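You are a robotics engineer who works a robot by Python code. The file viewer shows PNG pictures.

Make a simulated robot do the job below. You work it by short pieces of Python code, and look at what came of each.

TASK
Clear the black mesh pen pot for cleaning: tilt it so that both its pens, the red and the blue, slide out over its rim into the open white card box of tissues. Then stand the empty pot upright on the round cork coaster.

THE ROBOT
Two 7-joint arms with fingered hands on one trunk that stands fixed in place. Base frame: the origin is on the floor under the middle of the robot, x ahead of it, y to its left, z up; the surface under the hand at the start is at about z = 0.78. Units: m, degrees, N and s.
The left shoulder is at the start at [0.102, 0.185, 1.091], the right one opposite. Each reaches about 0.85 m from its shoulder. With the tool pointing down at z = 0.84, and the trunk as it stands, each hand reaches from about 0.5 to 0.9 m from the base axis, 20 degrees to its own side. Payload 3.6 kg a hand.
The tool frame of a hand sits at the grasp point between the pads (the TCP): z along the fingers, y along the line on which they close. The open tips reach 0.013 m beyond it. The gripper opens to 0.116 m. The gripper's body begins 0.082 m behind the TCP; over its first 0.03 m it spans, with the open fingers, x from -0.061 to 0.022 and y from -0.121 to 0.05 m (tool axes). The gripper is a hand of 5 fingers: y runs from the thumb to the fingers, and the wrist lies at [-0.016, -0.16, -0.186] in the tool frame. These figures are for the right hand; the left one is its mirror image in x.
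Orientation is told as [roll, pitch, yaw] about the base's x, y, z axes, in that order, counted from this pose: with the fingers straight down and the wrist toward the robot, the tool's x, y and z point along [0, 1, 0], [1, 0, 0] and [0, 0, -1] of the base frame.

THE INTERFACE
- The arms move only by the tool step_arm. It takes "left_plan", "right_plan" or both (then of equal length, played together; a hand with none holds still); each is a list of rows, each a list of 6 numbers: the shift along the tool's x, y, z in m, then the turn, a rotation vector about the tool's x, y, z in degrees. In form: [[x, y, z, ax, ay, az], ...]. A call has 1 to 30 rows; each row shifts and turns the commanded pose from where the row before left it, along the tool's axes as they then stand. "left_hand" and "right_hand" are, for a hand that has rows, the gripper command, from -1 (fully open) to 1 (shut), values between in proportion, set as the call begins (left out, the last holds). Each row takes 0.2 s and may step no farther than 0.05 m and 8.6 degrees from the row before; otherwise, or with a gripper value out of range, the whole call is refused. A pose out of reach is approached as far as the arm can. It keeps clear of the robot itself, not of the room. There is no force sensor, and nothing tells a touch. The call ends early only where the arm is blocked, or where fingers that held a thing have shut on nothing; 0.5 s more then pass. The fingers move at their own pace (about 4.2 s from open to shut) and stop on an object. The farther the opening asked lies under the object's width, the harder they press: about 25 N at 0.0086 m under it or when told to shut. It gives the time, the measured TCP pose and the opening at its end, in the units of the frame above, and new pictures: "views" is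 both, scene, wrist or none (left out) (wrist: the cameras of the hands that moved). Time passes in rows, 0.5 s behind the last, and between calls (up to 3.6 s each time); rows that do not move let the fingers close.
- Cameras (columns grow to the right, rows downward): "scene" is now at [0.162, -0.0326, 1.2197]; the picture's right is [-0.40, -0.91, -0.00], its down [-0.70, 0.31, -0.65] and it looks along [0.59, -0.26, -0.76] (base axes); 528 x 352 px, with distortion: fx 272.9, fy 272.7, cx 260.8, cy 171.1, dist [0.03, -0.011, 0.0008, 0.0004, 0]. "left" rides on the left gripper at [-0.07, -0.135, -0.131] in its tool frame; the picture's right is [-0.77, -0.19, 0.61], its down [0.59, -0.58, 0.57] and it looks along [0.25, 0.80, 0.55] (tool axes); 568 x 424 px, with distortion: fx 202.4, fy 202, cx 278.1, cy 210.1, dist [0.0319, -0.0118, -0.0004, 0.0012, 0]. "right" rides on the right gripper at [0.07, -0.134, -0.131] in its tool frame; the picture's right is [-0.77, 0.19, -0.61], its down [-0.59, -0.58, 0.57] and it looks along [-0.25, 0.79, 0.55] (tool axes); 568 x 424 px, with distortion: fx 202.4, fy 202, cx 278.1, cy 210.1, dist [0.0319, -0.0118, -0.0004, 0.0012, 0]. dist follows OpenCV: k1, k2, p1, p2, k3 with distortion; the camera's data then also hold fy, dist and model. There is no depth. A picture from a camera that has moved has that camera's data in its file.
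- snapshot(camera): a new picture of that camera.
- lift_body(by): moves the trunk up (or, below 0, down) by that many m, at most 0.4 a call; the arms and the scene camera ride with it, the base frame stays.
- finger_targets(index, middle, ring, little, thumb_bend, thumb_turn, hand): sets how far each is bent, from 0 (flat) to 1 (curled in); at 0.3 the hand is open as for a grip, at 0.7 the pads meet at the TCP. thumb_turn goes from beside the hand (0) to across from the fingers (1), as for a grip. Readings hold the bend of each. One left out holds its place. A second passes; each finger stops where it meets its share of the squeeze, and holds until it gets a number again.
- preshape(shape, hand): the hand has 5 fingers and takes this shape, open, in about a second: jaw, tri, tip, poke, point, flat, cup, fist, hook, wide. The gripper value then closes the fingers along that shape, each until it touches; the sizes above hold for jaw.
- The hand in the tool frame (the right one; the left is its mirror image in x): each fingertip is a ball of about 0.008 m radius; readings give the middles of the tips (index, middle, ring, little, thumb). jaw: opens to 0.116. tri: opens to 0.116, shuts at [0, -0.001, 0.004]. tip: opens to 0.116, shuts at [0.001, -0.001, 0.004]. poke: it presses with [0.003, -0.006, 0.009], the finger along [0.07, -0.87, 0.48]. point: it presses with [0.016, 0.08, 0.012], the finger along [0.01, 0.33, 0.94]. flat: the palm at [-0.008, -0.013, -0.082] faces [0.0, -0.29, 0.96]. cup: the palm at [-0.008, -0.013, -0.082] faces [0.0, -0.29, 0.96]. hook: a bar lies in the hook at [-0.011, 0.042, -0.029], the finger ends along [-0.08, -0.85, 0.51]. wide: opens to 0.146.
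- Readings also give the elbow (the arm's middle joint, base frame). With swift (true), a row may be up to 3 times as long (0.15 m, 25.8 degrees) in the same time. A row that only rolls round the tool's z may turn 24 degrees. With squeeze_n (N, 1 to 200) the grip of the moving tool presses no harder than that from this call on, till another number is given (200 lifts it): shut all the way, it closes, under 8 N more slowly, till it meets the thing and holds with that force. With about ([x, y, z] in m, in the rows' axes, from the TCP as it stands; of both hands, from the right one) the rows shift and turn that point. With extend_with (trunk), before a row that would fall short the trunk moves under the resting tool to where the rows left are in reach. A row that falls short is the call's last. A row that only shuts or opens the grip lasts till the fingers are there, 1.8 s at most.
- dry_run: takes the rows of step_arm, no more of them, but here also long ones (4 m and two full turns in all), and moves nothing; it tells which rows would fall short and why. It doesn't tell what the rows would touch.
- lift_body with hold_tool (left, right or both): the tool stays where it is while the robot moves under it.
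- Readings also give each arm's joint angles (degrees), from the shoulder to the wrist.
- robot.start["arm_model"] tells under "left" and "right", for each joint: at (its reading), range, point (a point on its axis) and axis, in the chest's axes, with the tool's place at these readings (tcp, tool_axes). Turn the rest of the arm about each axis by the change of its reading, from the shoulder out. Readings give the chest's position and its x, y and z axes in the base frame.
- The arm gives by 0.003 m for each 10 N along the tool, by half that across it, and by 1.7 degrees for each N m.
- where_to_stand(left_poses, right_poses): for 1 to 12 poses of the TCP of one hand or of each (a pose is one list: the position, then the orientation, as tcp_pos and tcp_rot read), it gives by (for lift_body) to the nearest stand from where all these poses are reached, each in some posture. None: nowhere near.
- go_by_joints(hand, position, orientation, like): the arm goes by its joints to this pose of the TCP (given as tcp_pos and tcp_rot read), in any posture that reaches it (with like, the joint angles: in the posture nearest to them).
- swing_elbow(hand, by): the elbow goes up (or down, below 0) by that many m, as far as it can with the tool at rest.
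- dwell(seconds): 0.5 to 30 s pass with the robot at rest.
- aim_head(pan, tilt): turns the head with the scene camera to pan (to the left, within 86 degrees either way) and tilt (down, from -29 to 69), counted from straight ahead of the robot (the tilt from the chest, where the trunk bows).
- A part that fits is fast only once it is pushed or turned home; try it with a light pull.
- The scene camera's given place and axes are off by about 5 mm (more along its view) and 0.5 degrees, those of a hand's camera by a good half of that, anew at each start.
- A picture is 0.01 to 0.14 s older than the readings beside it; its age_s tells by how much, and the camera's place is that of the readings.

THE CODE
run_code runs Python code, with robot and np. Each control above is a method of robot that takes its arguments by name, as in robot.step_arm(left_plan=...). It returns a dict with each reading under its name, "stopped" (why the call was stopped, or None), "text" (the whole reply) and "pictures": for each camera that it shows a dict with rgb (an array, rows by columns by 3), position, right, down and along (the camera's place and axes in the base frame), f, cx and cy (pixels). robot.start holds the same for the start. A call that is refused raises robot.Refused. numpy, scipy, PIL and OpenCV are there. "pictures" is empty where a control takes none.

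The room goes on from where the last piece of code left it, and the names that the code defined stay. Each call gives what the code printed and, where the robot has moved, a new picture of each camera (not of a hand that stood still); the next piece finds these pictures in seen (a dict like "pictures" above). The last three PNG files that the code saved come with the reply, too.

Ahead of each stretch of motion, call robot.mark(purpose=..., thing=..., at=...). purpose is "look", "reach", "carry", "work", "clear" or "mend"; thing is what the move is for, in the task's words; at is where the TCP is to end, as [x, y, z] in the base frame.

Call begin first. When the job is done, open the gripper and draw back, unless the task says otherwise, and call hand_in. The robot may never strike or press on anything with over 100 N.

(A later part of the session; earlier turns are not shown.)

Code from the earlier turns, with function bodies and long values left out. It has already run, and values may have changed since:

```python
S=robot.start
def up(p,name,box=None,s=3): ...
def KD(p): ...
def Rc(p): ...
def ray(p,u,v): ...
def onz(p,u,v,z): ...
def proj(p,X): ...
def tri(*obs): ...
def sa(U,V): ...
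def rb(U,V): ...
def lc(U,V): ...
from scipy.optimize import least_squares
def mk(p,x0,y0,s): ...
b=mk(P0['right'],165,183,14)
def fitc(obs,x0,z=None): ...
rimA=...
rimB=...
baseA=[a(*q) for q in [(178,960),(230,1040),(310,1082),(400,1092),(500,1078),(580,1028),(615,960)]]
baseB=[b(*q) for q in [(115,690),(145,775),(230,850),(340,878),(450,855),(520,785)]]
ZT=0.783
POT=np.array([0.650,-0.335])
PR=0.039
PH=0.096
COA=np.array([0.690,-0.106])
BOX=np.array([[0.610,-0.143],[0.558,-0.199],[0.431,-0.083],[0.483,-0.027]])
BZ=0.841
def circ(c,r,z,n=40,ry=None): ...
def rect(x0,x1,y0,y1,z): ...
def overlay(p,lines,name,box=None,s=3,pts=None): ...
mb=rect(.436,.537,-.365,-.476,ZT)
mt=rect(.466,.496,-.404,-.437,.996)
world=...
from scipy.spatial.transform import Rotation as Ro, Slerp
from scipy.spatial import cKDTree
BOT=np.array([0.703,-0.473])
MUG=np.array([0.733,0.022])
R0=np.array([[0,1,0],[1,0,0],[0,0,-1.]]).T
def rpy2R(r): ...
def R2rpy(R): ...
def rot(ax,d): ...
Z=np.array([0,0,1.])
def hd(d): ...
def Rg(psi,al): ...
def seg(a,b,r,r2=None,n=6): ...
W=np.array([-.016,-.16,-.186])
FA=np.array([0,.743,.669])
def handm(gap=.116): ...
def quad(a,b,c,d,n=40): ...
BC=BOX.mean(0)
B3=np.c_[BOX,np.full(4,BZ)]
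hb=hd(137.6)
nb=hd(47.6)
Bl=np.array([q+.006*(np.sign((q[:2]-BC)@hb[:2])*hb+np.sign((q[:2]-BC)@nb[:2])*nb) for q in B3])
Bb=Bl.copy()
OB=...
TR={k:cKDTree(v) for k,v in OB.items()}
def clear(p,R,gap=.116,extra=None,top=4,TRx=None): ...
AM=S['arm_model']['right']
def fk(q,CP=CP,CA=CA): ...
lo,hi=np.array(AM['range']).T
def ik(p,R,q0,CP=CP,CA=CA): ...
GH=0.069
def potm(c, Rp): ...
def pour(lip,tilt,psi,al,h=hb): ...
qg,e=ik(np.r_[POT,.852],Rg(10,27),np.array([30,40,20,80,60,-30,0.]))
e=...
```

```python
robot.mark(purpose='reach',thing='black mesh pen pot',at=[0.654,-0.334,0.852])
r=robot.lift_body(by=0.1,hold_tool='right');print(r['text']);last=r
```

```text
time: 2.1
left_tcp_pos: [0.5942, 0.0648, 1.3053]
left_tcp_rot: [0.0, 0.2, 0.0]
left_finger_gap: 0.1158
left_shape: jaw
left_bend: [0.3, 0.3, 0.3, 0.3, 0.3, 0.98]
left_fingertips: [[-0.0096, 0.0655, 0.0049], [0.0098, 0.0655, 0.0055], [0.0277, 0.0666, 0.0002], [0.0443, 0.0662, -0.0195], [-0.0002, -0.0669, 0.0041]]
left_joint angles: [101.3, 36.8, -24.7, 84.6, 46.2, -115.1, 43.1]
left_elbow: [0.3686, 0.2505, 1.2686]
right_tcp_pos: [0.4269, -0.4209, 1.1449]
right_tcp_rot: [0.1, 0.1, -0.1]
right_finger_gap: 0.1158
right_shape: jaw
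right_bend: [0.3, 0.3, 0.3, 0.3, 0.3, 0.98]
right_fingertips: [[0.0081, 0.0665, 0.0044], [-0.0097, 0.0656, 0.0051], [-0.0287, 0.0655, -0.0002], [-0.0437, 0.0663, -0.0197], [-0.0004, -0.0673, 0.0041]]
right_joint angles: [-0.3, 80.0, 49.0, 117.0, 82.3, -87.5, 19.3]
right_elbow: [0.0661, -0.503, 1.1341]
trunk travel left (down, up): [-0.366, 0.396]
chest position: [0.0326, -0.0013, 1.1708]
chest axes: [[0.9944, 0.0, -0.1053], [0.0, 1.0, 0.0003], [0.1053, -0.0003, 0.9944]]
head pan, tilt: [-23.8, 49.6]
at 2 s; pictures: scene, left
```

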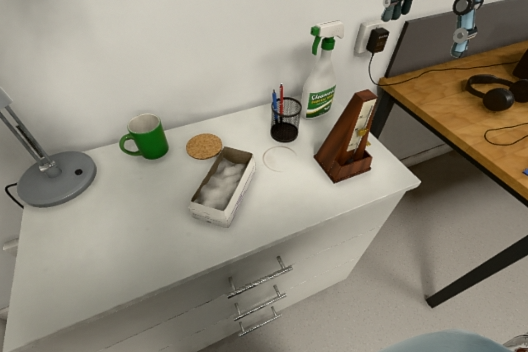

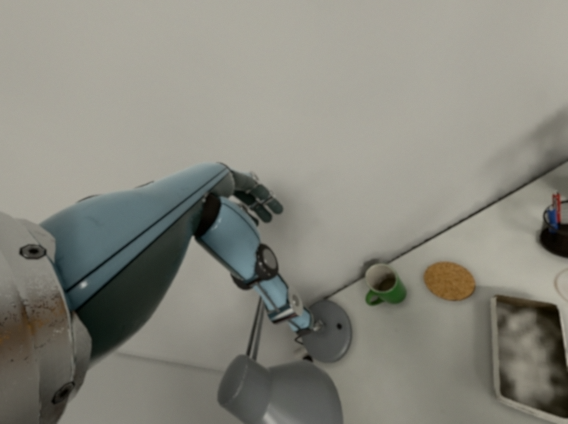

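```python
P1=dict(seen)
CP=np.array(last['chest position']);CA=np.array(last['chest axes']).T
def cur(r=None):
    r=r or last;return np.array(r['right_tcp_pos'],float),rpy2R(r['right_tcp_rot'])
def rows(start,poses):
    p,R=start;out=[]
    for p2,R2 in poses:
        out.append([float(x) for x in np.r_[R.T@(p2-p),Ro.from_matrix(R.T@R2).as_rotvec(degrees=True)]]);p,R=p2,R2
    return out
def resample(f,ds=.035,da=7.,N=400,ease=True):
    t=np.linspace(0,1,N);Q=[f(x) for x in t]
    d=np.r_[0,np.cumsum([max(np.linalg.norm(Q[i+1][0]-Q[i][0])/ds,np.degrees(Ro.from_matrix(Q[i][1].T@Q[i+1][1]).magnitude())/da,1e-9) for i in range(N-1)])]
    n=int(np.ceil(d[-1]+(1 if ease else 0)));w=np.ones(n)
    if ease and n>2: w[0]=w[-1]=.5
    return [f(x) for x in np.interp(np.cumsum(w)/w.sum()*d[-1],d,t)]
def sl(Ra,Rb,t): return Ra@Ro.from_rotvec(Ro.from_matrix(Ra.T@Rb).as_rotvec()*t).as_matrix()
def bez(P,t):
    P=[np.array(p,float) for p in P]
    while len(P)>1:P=[P[i]*(1-t)+P[i+1]*t for i in range(len(P)-1)]
    return P[0]
pens=np.vstack([seg([.684,-.334,.93],[.66,-.332,.787],0,n=30)[:,:3],seg([.664,-.304,.93],[.657,-.318,.787],0,n=30)[:,:3]])
TP={'pens':cKDTree(pens),'pot':cKDTree(np.vstack([circ(POT,PR,z,60) for z in np.linspace(ZT,ZT+PH,20)]))}
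def check(poses,gap=.116,TRx=None,held=None,step=1):
    q=np.array(last['right_joint angles'],float)
    for i,(p,R) in enumerate(poses):
        q,e=ik(p,R,q,CP,CA);pts=fk(q,CP,CA)[2];ex={'arm':seg(pts[3],pts[5],.055,n=8)}
        if held is not None: ex.update(potm(p+R@held[0],R@held[1]))
        if i%step==0 or i==len(poses)-1: print(i,p.round(3),q.round(),round(e,1),clear(p,R,gap,ex,3,TRx))
AL=25;PSI=8
RG=Rg(PSI,AL);PG=np.r_[POT,.852]+hd(PSI)*.004
p0,Rs=cur();PRE=np.array([.634,-.320,.96])
path=resample(lambda t:(bez([p0,[.53,-.33,1.14],[.615,-.305,1.08],PRE],t),sl(Rs,RG,min(1,t/.9))))
check(path+resample(lambda t:(bez([PRE,PG+[-.005,0,.06],PG],t),RG),ds=.02),TRx=TP)
plan=rows((p0,Rs),path);print(len(plan),robot.dry_run(right_plan=plan)['text'])
overlay(P1['scene'],world+[circ([.70,-.455],.016,z,ry=.045) for z in (.98,1.05)],'a.png',(100,0,430,240),4)
```

```text
0 [ 0.436 -0.413  1.144] [  0.  80.  47. 119.  80. -86.  24.] 0.0 [(0.136, 'fing', 'metro'), (0.163, 'thumb', 'metro'), (0.196, 'fing', 'bottle')]
1 [ 0.454 -0.398  1.142] [  2.  80.  43. 122.  75. -82.  34.] 0.0 [(0.139, 'fing', 'metro'), (0.15, 'thumb', 'metro'), (0.183, 'fing', 'bottle')]
2 [ 0.472 -0.384  1.139] [  4.  80.  38. 124.  70. -79.  45.] 0.0 [(0.139, 'thumb', 'metro'), (0.141, 'fing', 'metro'), (0.169, 'fing', 'bottle')]
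3 [ 0.489 -0.372  1.134] [  6.  80.  32. 127.  63. -78.  55.] 0.0 [(0.132, 'thumb', 'metro'), (0.14, 'fing', 'metro'), (0.157, 'fing', 'bottle')]
4 [ 0.506 -0.361  1.129] [ 10.  79.  25. 129.  55. -77.  66.] 0.0 [(0.129, 'thumb', 'metro'), (0.139, 'fing', 'metro'), (0.144, 'fing', 'bottle')]
5 [ 0.522 -0.351  1.122] [ 15.  77.  18. 131.  47. -79.  75.] 0.0 [(0.13, 'thumb', 'metro'), (0.132, 'fing', 'bottle'), (0.137, 'fing', 'metro')]
6 [ 0.537 -0.343  1.114] [ 20.  73.  11. 132.  38. -82.  84.] 0.0 [(0.12, 'fing', 'bottle'), (0.132, 'thumb', 'metro'), (0.134, 'fing', 'metro')]
7 [ 0.551 -0.336  1.104] [ 24.  69.   4. 132.  29. -85.  90.] 0.0 [(0.107, 'fing', 'bottle'), (0.126, 'fing', 'metro'), (0.136, 'thumb', 'metro')]
8 [ 0.564 -0.33   1.093] [ 26.  64.  -1. 132.  20. -88.  96.] 0.0 [(0.095, 'fing', 'bottle'), (0.118, 'fing', 'metro'), (0.127, 'palm', 'metro')]
9 [ 0.577 -0.325  1.082] [ 28.  59.  -6. 131.  12. -90. 102.] 0.0 [(0.084, 'fing', 'bottle'), (0.109, 'fing', 'metro'), (0.109, 'palm', 'metro')]
10 [ 0.589 -0.321  1.068] [ 30.  54. -10. 129.   3. -92. 107.] 0.0 [(0.074, 'fing', 'bottle'), (0.09, 'palm', 'metro'), (0.093, 'fing', 'metro')]
11 [ 0.599 -0.318  1.054] [ 30.  49. -13. 126.  -5. -93. 112.] 0.0 [(0.064, 'fing', 'bottle'), (0.072, 'palm', 'metro'), (0.074, 'fing', 'metro')]
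12 [ 0.608 -0.317  1.038] [ 31.  45. -16. 123. -12. -93. 118.] 0.0 [(0.055, 'palm', 'metro'), (0.057, 'fing', 'metro'), (0.058, 'fing', 'bottle')]
13 [ 0.617 -0.316  1.021] [ 31.  41. -18. 119. -18. -93. 124.] 0.0 [(0.042, 'palm', 'metro'), (0.044, 'fing', 'metro'), (0.054, 'fing', 'bottle')]
14 [ 0.624 -0.316  1.003] [ 31.  37. -20. 114. -24. -93. 131.] 0.0 [(0.038, 'palm', 'metro'), (0.04, 'fing', 'metro'), (0.052, 'fing', 'bottle')]
15 [ 0.631 -0.318  0.976] [ 30.  34. -21. 110. -27. -91. 136.] 0.0 [(0.035, 'palm', 'metro'), (0.038, 'fing', 'metro'), (0.046, 'fing', 'bottle')]
16 [ 0.634 -0.32   0.96 ] [ 29.  34. -22. 107. -28. -88. 138.] 0.0 [(0.032, 'palm', 'metro'), (0.035, 'fing', 'metro'), (0.044, 'fing', 'bottle')]
17 [ 0.637 -0.322  0.951] [ 29.  34. -22. 106. -29. -87. 139.] 0.0 [(0.031, 'palm', 'metro'), (0.035, 'fing', 'metro'), (0.041, 'fing', 'pot')]
18 [ 0.641 -0.327  0.934] [ 28.  34. -23. 103. -30. -84. 141.] 0.0 [(0.027, 'fing', 'pot'), (0.029, 'palm', 'metro'), (0.034, 'fing', 'metro')]
19 [ 0.645 -0.33   0.916] [ 28.  33. -23. 100. -31. -82. 143.] 0.0 [(0.017, 'fing', 'pot'), (0.027, 'palm', 'metro'), (0.033, 'fing', 'metro')]
20 [ 0.648 -0.332  0.898] [ 27.  33. -24.  97. -32. -79. 146.] 0.0 [(0.016, 'fing', 'pot'), (0.025, 'palm', 'metro'), (0.027, 'thumb', 'pot')]
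21 [ 0.651 -0.334  0.88 ] [ 27.  32. -25.  94. -33. -77. 148.] 0.0 [(0.017, 'fing', 'pot'), (0.02, 'thumb', 'pot'), (0.023, 'palm', 'metro')]
22 [ 0.653 -0.334  0.861] [ 27.  31. -26.  90. -35. -75. 151.] 0.0 [(0.018, 'fing', 'pot'), (0.02, 'palm', 'metro'), (0.02, 'thumb', 'pot')]
23 [ 0.654 -0.334  0.852] [ 27.  31. -26.  89. -36. -74. 152.] 0.0 [(0.018, 'fing', 'pot'), (0.019, 'palm', 'metro'), (0.019, 'thumb', 'pot')]
17 every row is in reach
right fingertips at the last pose, as now bent (base frame): [[0.651, -0.383, 0.968], [0.643, -0.384, 0.951], [0.631, -0.386, 0.937], [0.607, -0.389, 0.931], [0.628, -0.252, 0.96]]
at 2 s; pictures: scene, a.png
```

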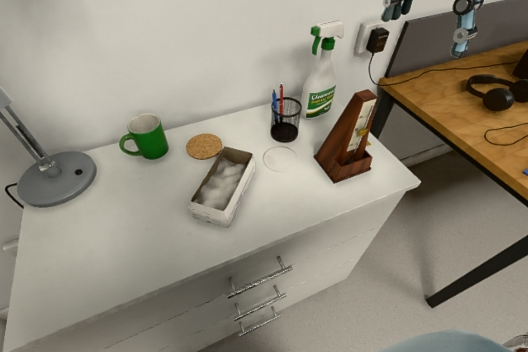

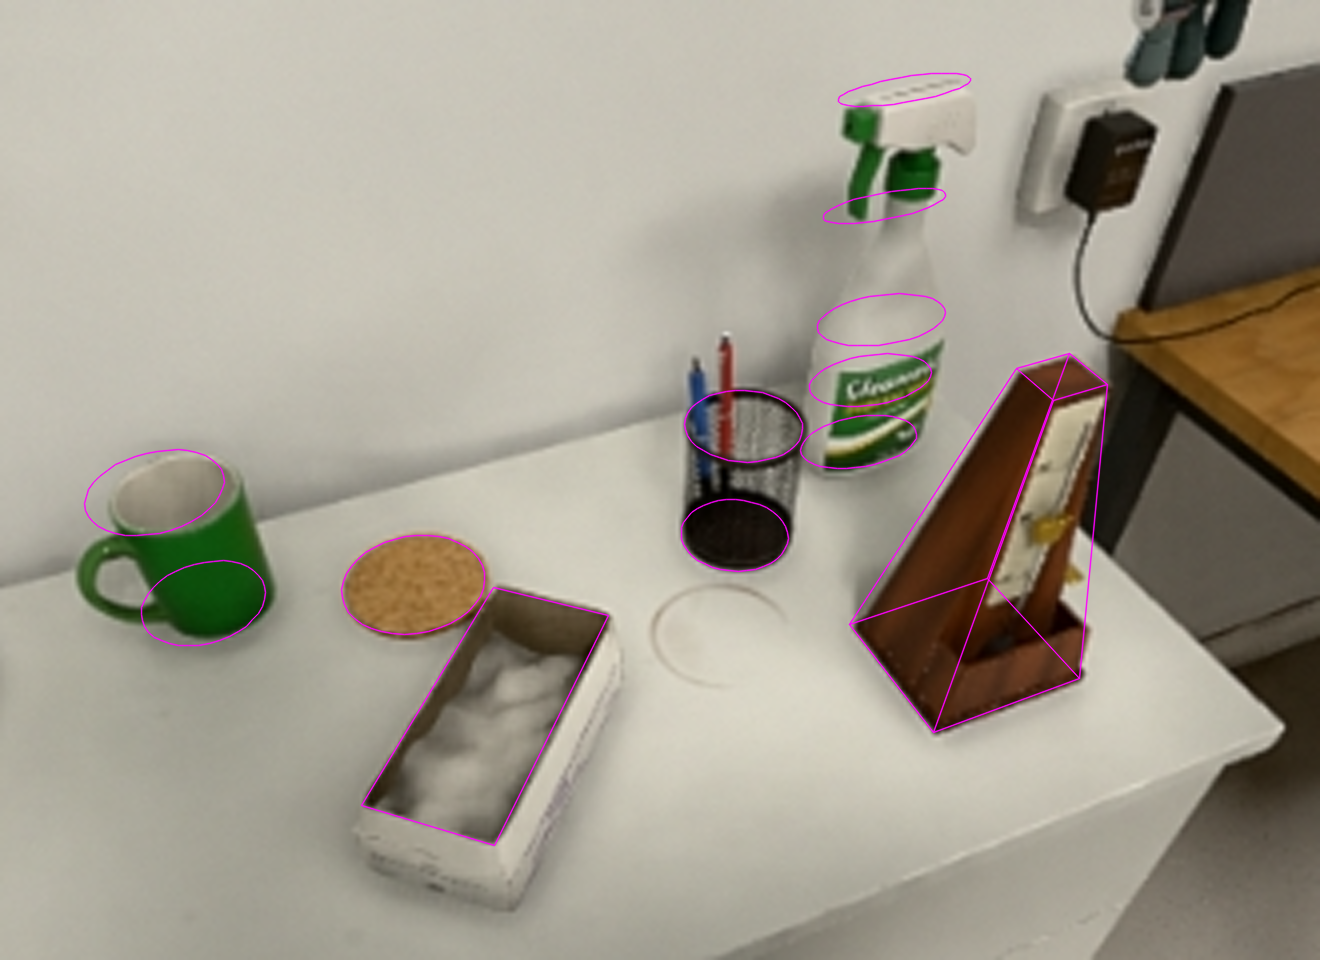

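```python
robot.mark(purpose='reach',thing='black mesh pen pot',at=[float(x) for x in PRE])
last=robot.step_arm(right_plan=plan,right_hand=-1,views='both');print(last['text'])
P2=last['pictures'];CMD=path[-1]
def spheres(p,pose,gap=.116):
    L=[]
    for k,v in handm(gap).items():
        for s in v:
            c_=pose[0]+pose[1]@s[:3];d=c_-p['position'];d/=np.linalg.norm(d);u=np.cross(d,Z);u/=np.linalg.norm(u);w=np.cross(d,u)
            t=np.linspace(0,6.283,20)[:,None];L.append(c_+s[3]*(np.cos(t)*u+np.sin(t)*w))
    return L
overlay(P2['scene'],spheres(P2['scene'],cur()),'a.png',(160,20,430,260),4)
overlay(P2['right'],world,'b.png',None,2)
```

```text
time: 6.0
left_tcp_pos: [0.5944, 0.0653, 1.3053]
left_tcp_rot: [0.0, 0.1, 0.0]
left_finger_gap: 0.1158
left_shape: jaw
left_bend: [0.3, 0.3, 0.3, 0.3, 0.3, 0.98]
left_fingertips: [[-0.0096, 0.0655, 0.0049], [0.0098, 0.0655, 0.0055], [0.0277, 0.0666, 0.0002], [0.0443, 0.0662, -0.0195], [-0.0002, -0.0669, 0.0041]]
left_joint angles: [100.7, 36.9, -24.7, 85.0, 46.1, -114.9, 43.3]
left_elbow: [0.3708, 0.2532, 1.2637]
right_tcp_pos: [0.6341, -0.3172, 0.9615]
right_tcp_rot: [65.1, -0.3, -81.9]
right_finger_gap: 0.1158
right_shape: jaw
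right_bend: [0.3, 0.3, 0.3, 0.3, 0.3, 0.98]
right_fingertips: [[0.0081, 0.0665, 0.0044], [-0.0097, 0.0656, 0.0051], [-0.0287, 0.0655, -0.0002], [-0.0437, 0.0663, -0.0197], [-0.0004, -0.0673, 0.0041]]
right_joint angles: [31.0, 37.5, -26.0, 106.9, -26.0, -89.9, 141.9]
right_elbow: [0.215, -0.355, 0.9536]
right joints allow a turn about the tool's z of: [200.0, -220.0]
trunk travel left (down, up): [-0.366, 0.396]
chest position: [0.031, -0.0002, 1.1726]
chest axes: [[0.9947, 0.0, -0.1033], [0.0, 1.0, 0.0], [0.1033, 0.0, 0.9947]]
head pan, tilt: [-23.8, 49.6]
at 6 s; pictures: scene, right, a.png, b.png
```

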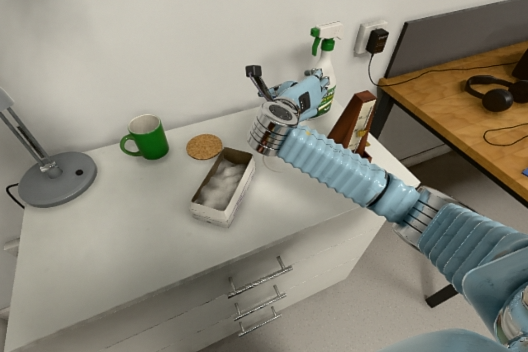

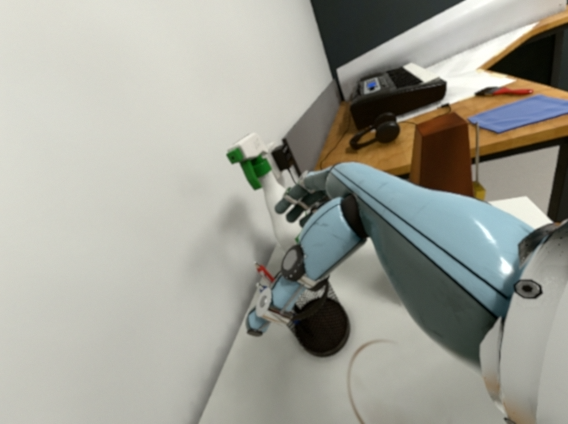

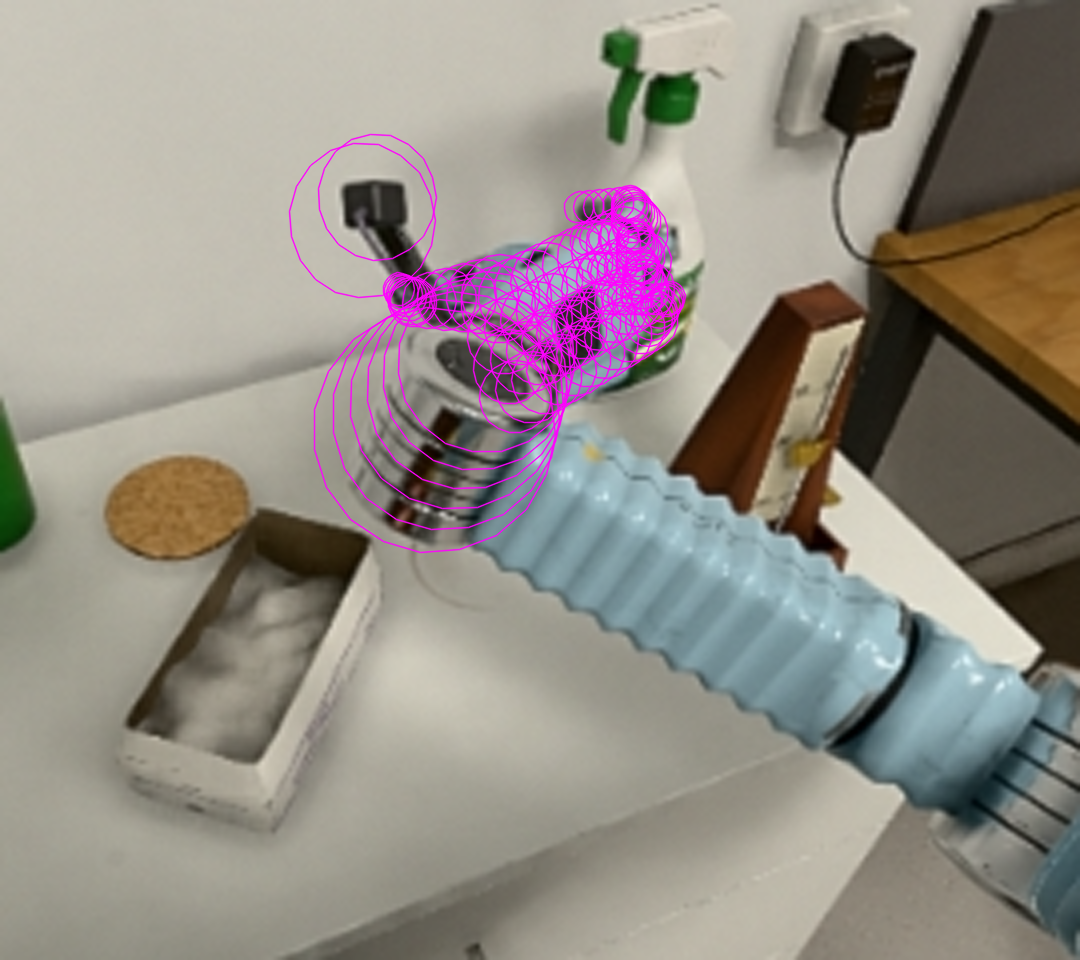

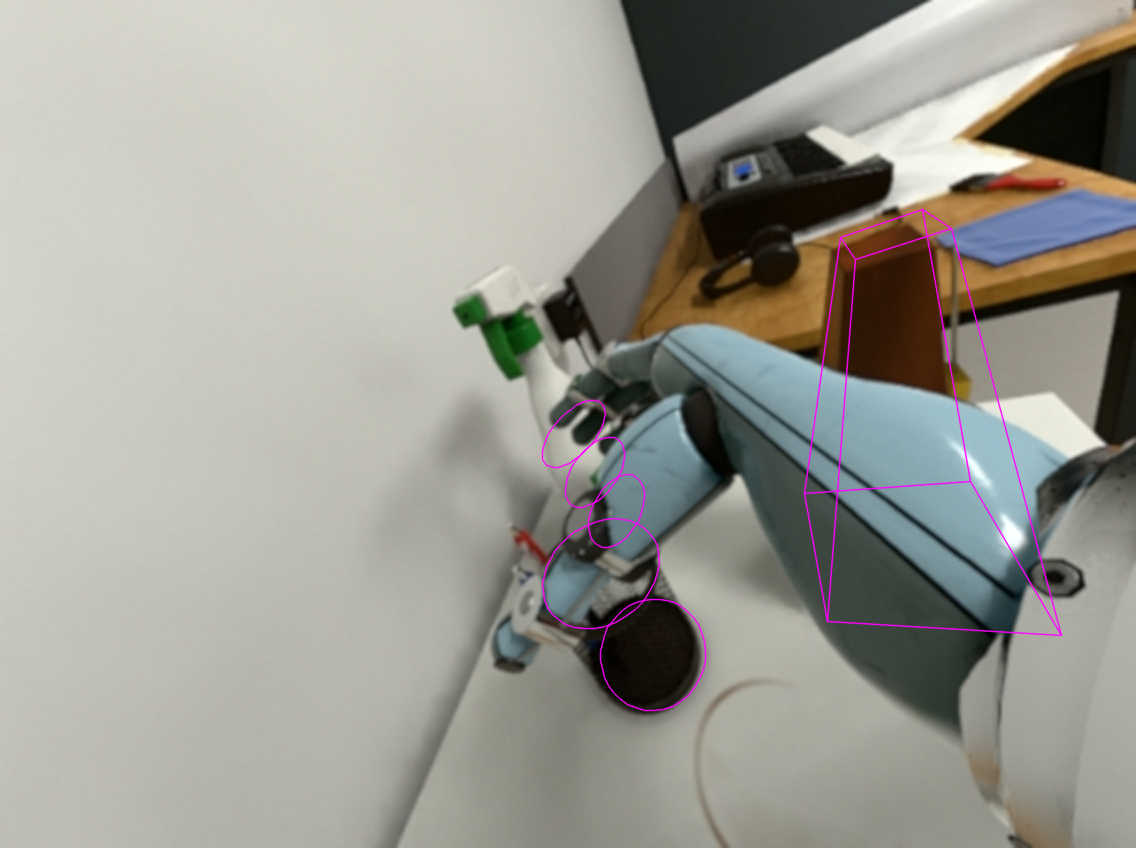

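```python
s_=robot.snapshot(camera='right');print(s_['text']);P2r=s_['pictures']['right'];print(P2r['position'],P2['right']['position'])
up(P2r,'a.png',(240,250,370,370),8)
up(P1['left'],'b.png',(410,180,568,424),5)
```

```text
taken
[ 0.5258 -0.1957  1.0768] [ 0.5258 -0.1957  1.0768]
at 6 s; pictures: a.png, b.png
```

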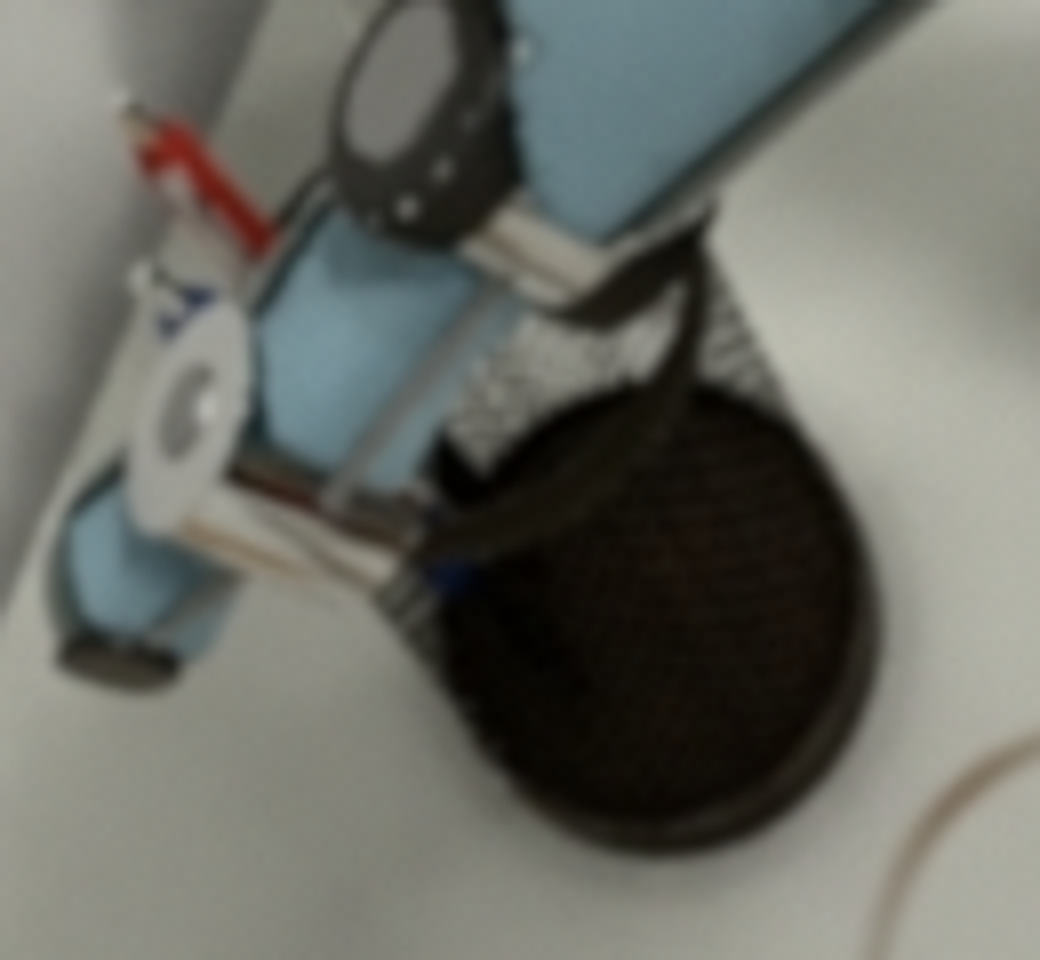

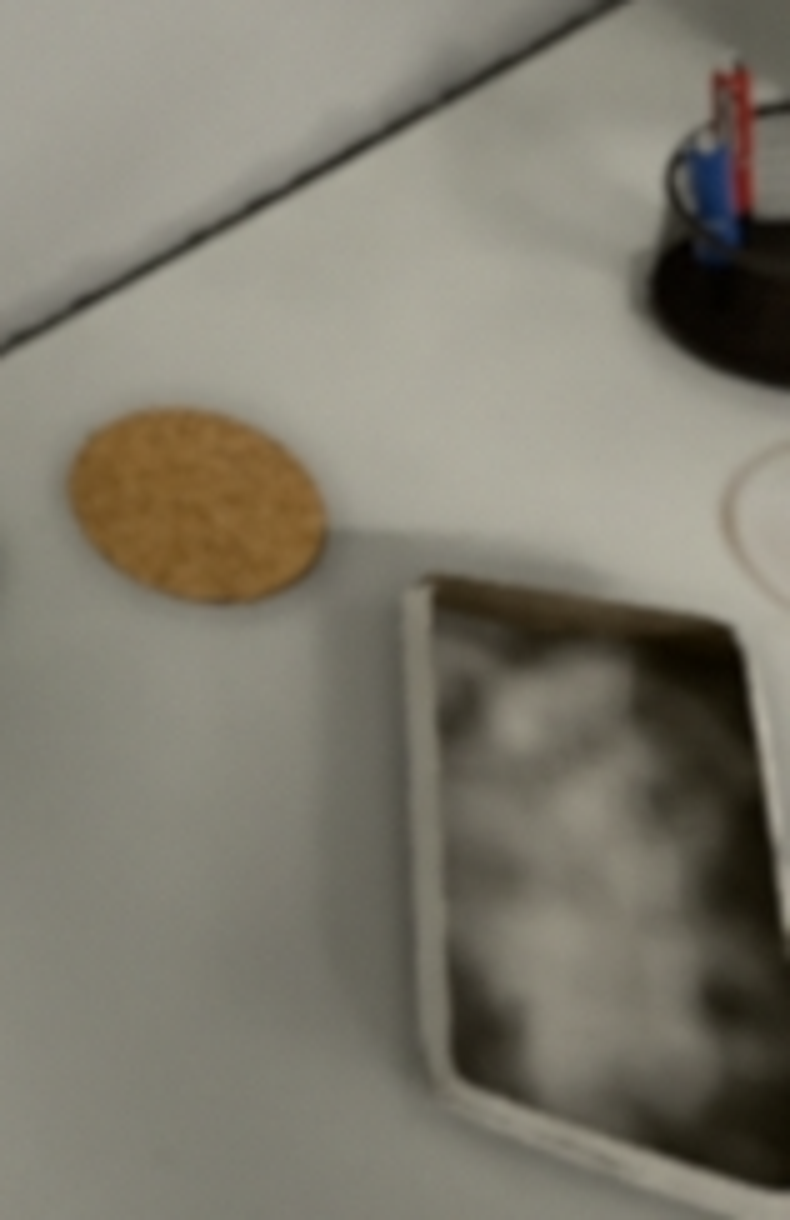

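```python
d=mk(P2r,240,250,8)
baseD=[d(*q) for q in [(882,630),(865,715),(815,790),(740,842),(660,857),(580,842),(520,803)]]
rimD=[d(*q) for q in [(700,280),(682,360),(640,430),(570,495),(470,540)]]
print(fitc(baseD+baseB,[.65,-.334,.785,.04]),fitc(baseD+baseB+baseA,[.65,-.334,.785,.04]))
for z in (.775,.78,.785):print(z,fitc(baseD,[.65,-.334,z,.04],z))
print(fitc(rimD+rimB,[.65,-.334,.88,.04]),fitc(rimD+rimB+rimA,[.65,-.334,.88,.04]))
print(tri(d(122,103),b(738,155)),tri(d(138,275),b(538,105)))
print('metro top',tri((P2r,833/2,250/2),rb(1113,620)))
print('nozzle',tri((P2r,466/2,312/2),rb(1352,272),(P1['scene'],100+860/4,125/4)))
e=mk(P1['left'],410,180,5)
for z in (.835,.84):print([onz(*e(*q),z) for q in [(428,577),(736,626),(455,1078)]])
print(tri(e(736,626),rb(567,407)),tri(e(428,577),rb(547,268)))
```

```text
(array([ 0.6554, -0.3339,  0.778 ,  0.0396]), np.float64(0.0007417473634209262)) (array([ 0.6524, -0.3348,  0.7825,  0.0402]), np.float64(0.0037054182521289794))
0.775 (array([ 0.658 , -0.337 ,  0.7914,  0.0415]), np.float64(0.00021694882126285092))
0.78 (array([ 0.6558, -0.3347,  0.78  ,  0.0408]), np.float64(0.00021334879478012575))
0.785 (array([ 0.6536, -0.3323,  0.785 ,  0.0401]), np.float64(0.0002097563161299401))
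(array([ 0.6552, -0.3343,  0.8721,  0.039 ]), np.float64(0.0009163864307564773)) (array([ 0.6501, -0.3353,  0.8766,  0.0388]), np.float64(0.002916880962810592))
(array([ 0.6918, -0.3335,  0.9231]), [0.0, 0.0]) (array([ 0.6734, -0.3029,  0.9225]), [0.0004, 0.0004])
metro top (array([ 0.4994, -0.4044,  0.9994]), [0.0044, 0.0044])
nozzle (array([ 0.696 , -0.4183,  1.0374]), [0.0036, 0.0027, 0.006])
[array([ 0.6114, -0.1369,  0.835 ]), array([ 0.5602, -0.1942,  0.835 ]), array([ 0.4847, -0.0214,  0.835 ])]
[array([ 0.6102, -0.1358,  0.84  ]), array([ 0.5594, -0.1926,  0.84  ]), array([ 0.4845, -0.0213,  0.84  ])]
(array([ 0.5603, -0.1941,  0.8355]), [0.0002, 0.0002]) (array([ 0.6139, -0.1388,  0.8305]), [0.0016, 0.0016])
at 6 s; pictures: none, as the robot has not moved
```

```python
POT=np.array([.654,-.334]);ZT=.780;PR=.040
BOX=np.array([[0.613,-0.141],[0.561,-0.197],[0.434,-0.081],[0.485,-0.025]]);BZ=.837;BC=BOX.mean(0);COA=np.array([.692,-.105])
world=[circ(POT,PR,ZT),circ(POT,PR,ZT+PH),circ(COA,.049,.785),np.c_[np.r_[BOX,BOX[:1]],np.full(5,BZ)],mb,mt]
TP={'pens':cKDTree(pens+[.006,0,-.004]),'pot':cKDTree(np.vstack([circ(POT,PR,z,60) for z in np.linspace(ZT,ZT+PH,20)]))}
PG=np.r_[POT,.848]+hd(PSI)*.002
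p0,Rs=cur()
path=resample(lambda t:(bez([p0,PG+[-.003,0,.08],PG+[0,0,.04],PG],t),sl(Rs,RG,t)),ds=.018)
check(path,.104,TP)
robot.mark(purpose='reach',thing='black mesh pen pot',at=[float(x) for x in PG])
last=robot.step_arm(right_plan=rows((p0,Rs),path),right_hand=-0.8,views='both')
def show(r=None):
    r=r or last;print('\n'.join(l for l in r['text'].split('\n') if not l.startswith('left')),'\nstopped',r['stopped'])
show();P3=last['pictures']
overlay(P3['right'],world,'a.png',None,2);overlay(P3['scene'],world,'b.png',(160,20,430,260),4)
```

```text
0 [ 0.638 -0.32   0.955] [ 31.  37. -26. 106. -26. -89. 142.] 0.0 [(0.034, 'palm', 'metro'), (0.037, 'fing', 'metro'), (0.045, 'fing', 'pot')]
1 [ 0.644 -0.326  0.94 ] [ 31.  37. -26. 103. -27. -87. 144.] 0.0 [(0.032, 'fing', 'pot'), (0.033, 'palm', 'metro'), (0.038, 'fing', 'metro')]
2 [ 0.649 -0.329  0.924] [ 30.  37. -27. 100. -28. -84. 146.] 0.0 [(0.019, 'fing', 'pot'), (0.033, 'palm', 'metro'), (0.035, 'thumb', 'pens')]
3 [ 0.652 -0.332  0.907] [ 30.  36. -28.  97. -29. -82. 148.] 0.0 [(0.011, 'fing', 'pot'), (0.029, 'thumb', 'pot'), (0.031, 'palm', 'metro')]
4 [ 0.654 -0.333  0.89 ] [ 29.  35. -29.  94. -30. -80. 150.] 0.0 [(0.011, 'fing', 'pot'), (0.017, 'thumb', 'pot'), (0.028, 'palm', 'metro')]
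5 [ 0.655 -0.334  0.873] [ 29.  34. -29.  92. -31. -78. 153.] 0.0 [(0.011, 'fing', 'pot'), (0.013, 'thumb', 'pot'), (0.025, 'palm', 'metro')]
6 [ 0.656 -0.334  0.856] [ 29.  34. -30.  89. -33. -76. 155.] 0.0 [(0.011, 'fing', 'pot'), (0.012, 'thumb', 'pot'), (0.022, 'palm', 'metro')]
7 [ 0.656 -0.334  0.848] [ 29.  33. -31.  87. -33. -76. 156.] 0.0 [(0.011, 'fing', 'pot'), (0.012, 'thumb', 'pot'), (0.02, 'palm', 'metro')]
time: 7.9
right_tcp_pos: [0.6553, -0.336, 0.8478]
right_tcp_rot: [65.2, 0.0, -81.8]
right_finger_gap: 0.1037
right_shape: jaw
right_bend: [0.34, 0.34, 0.34, 0.33, 0.35, 0.98]
right_fingertips: [[0.0097, 0.0603, 0.0036], [-0.0098, 0.0597, 0.0046], [-0.0276, 0.0612, -0.0003], [-0.0441, 0.0624, -0.0179], [0.0001, -0.0613, 0.003]]
right_joint angles: [28.0, 32.8, -29.7, 86.6, -33.9, -74.0, 156.0]
right_elbow: [0.2021, -0.3395, 0.935]
right joints allow a turn about the tool's z of: [170.0, -60.0]
trunk travel left (down, up): [-0.366, 0.396]
chest position: [0.031, -0.0002, 1.1731]
chest axes: [[0.9947, 0.0, -0.103], [0.0, 1.0, 0.0001], [0.103, -0.0001, 0.9947]]
head pan, tilt: [-23.8, 49.6] 
stopped None
at 8 s; pictures: scene, right, a.png, b.png
```

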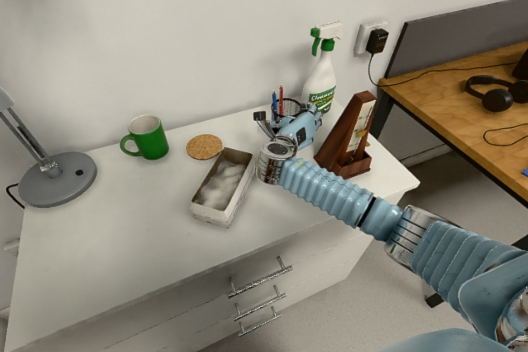

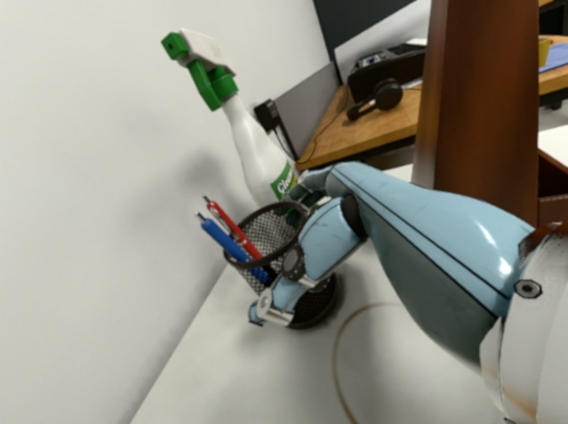

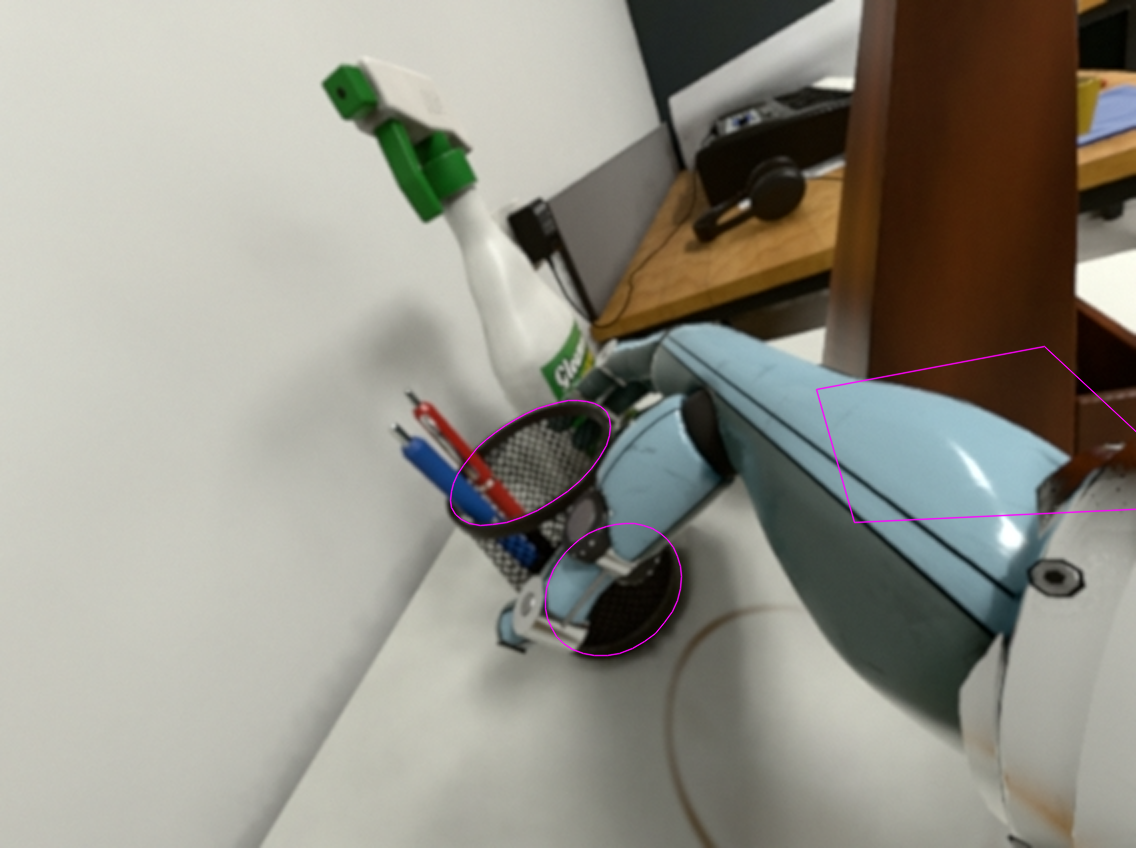

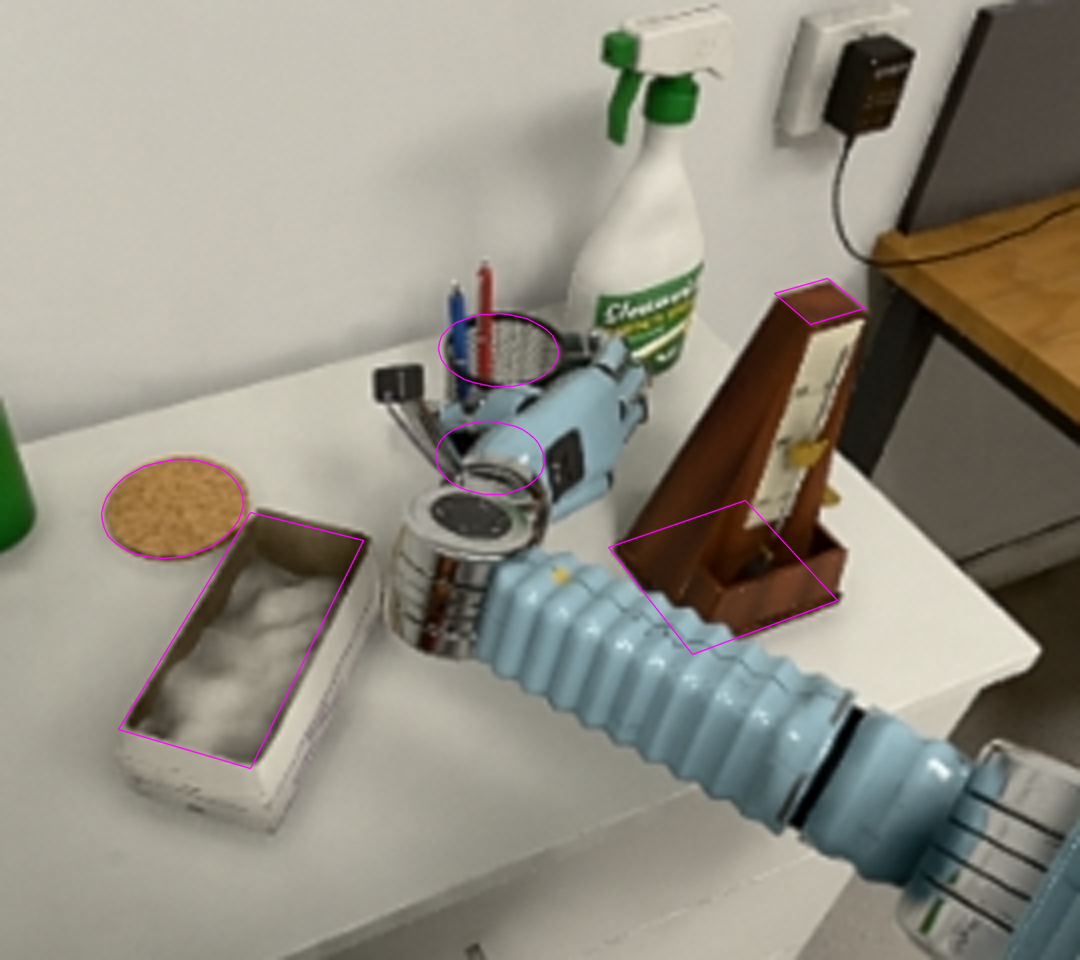

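```python
last=robot.step_arm(right_plan=[[0]*6],right_hand=1,squeeze_n=16,views='both');show();P4=last['pictures']
overlay(P4['right'],world,'a.png',(180,150,380,350),5);overlay(P3['right'],world,'b.png',(180,150,380,350),5)
```

```text
time: 9.6
right_tcp_pos: [0.6561, -0.3367, 0.8485]
right_tcp_rot: [65.2, 0.0, -81.8]
right_finger_gap: 0.0864
right_shape: jaw
right_bend: [0.44, 0.43, 0.46, 0.47, 0.38, 0.99]
right_fingertips: [[0.0083, 0.045, 0.0053], [-0.01, 0.0478, 0.0055], [-0.027, 0.0435, -0.0012], [-0.0442, 0.0435, -0.0165], [-0.0013, -0.0529, 0.005]]
right_joint angles: [28.0, 32.8, -29.7, 86.7, -33.9, -74.1, 155.8]
right_elbow: [0.2021, -0.3395, 0.935]
right joints allow a turn about the tool's z of: [170.0, -60.0]
trunk travel left (down, up): [-0.366, 0.396]
chest position: [0.031, -0.0009, 1.1734]
chest axes: [[0.9947, 0.0, -0.1029], [0.0, 1.0, 0.0001], [0.1029, -0.0001, 0.9947]]
head pan, tilt: [-23.8, 49.6] 
stopped None
at 10 s; pictures: scene, right, a.png, b.png
```

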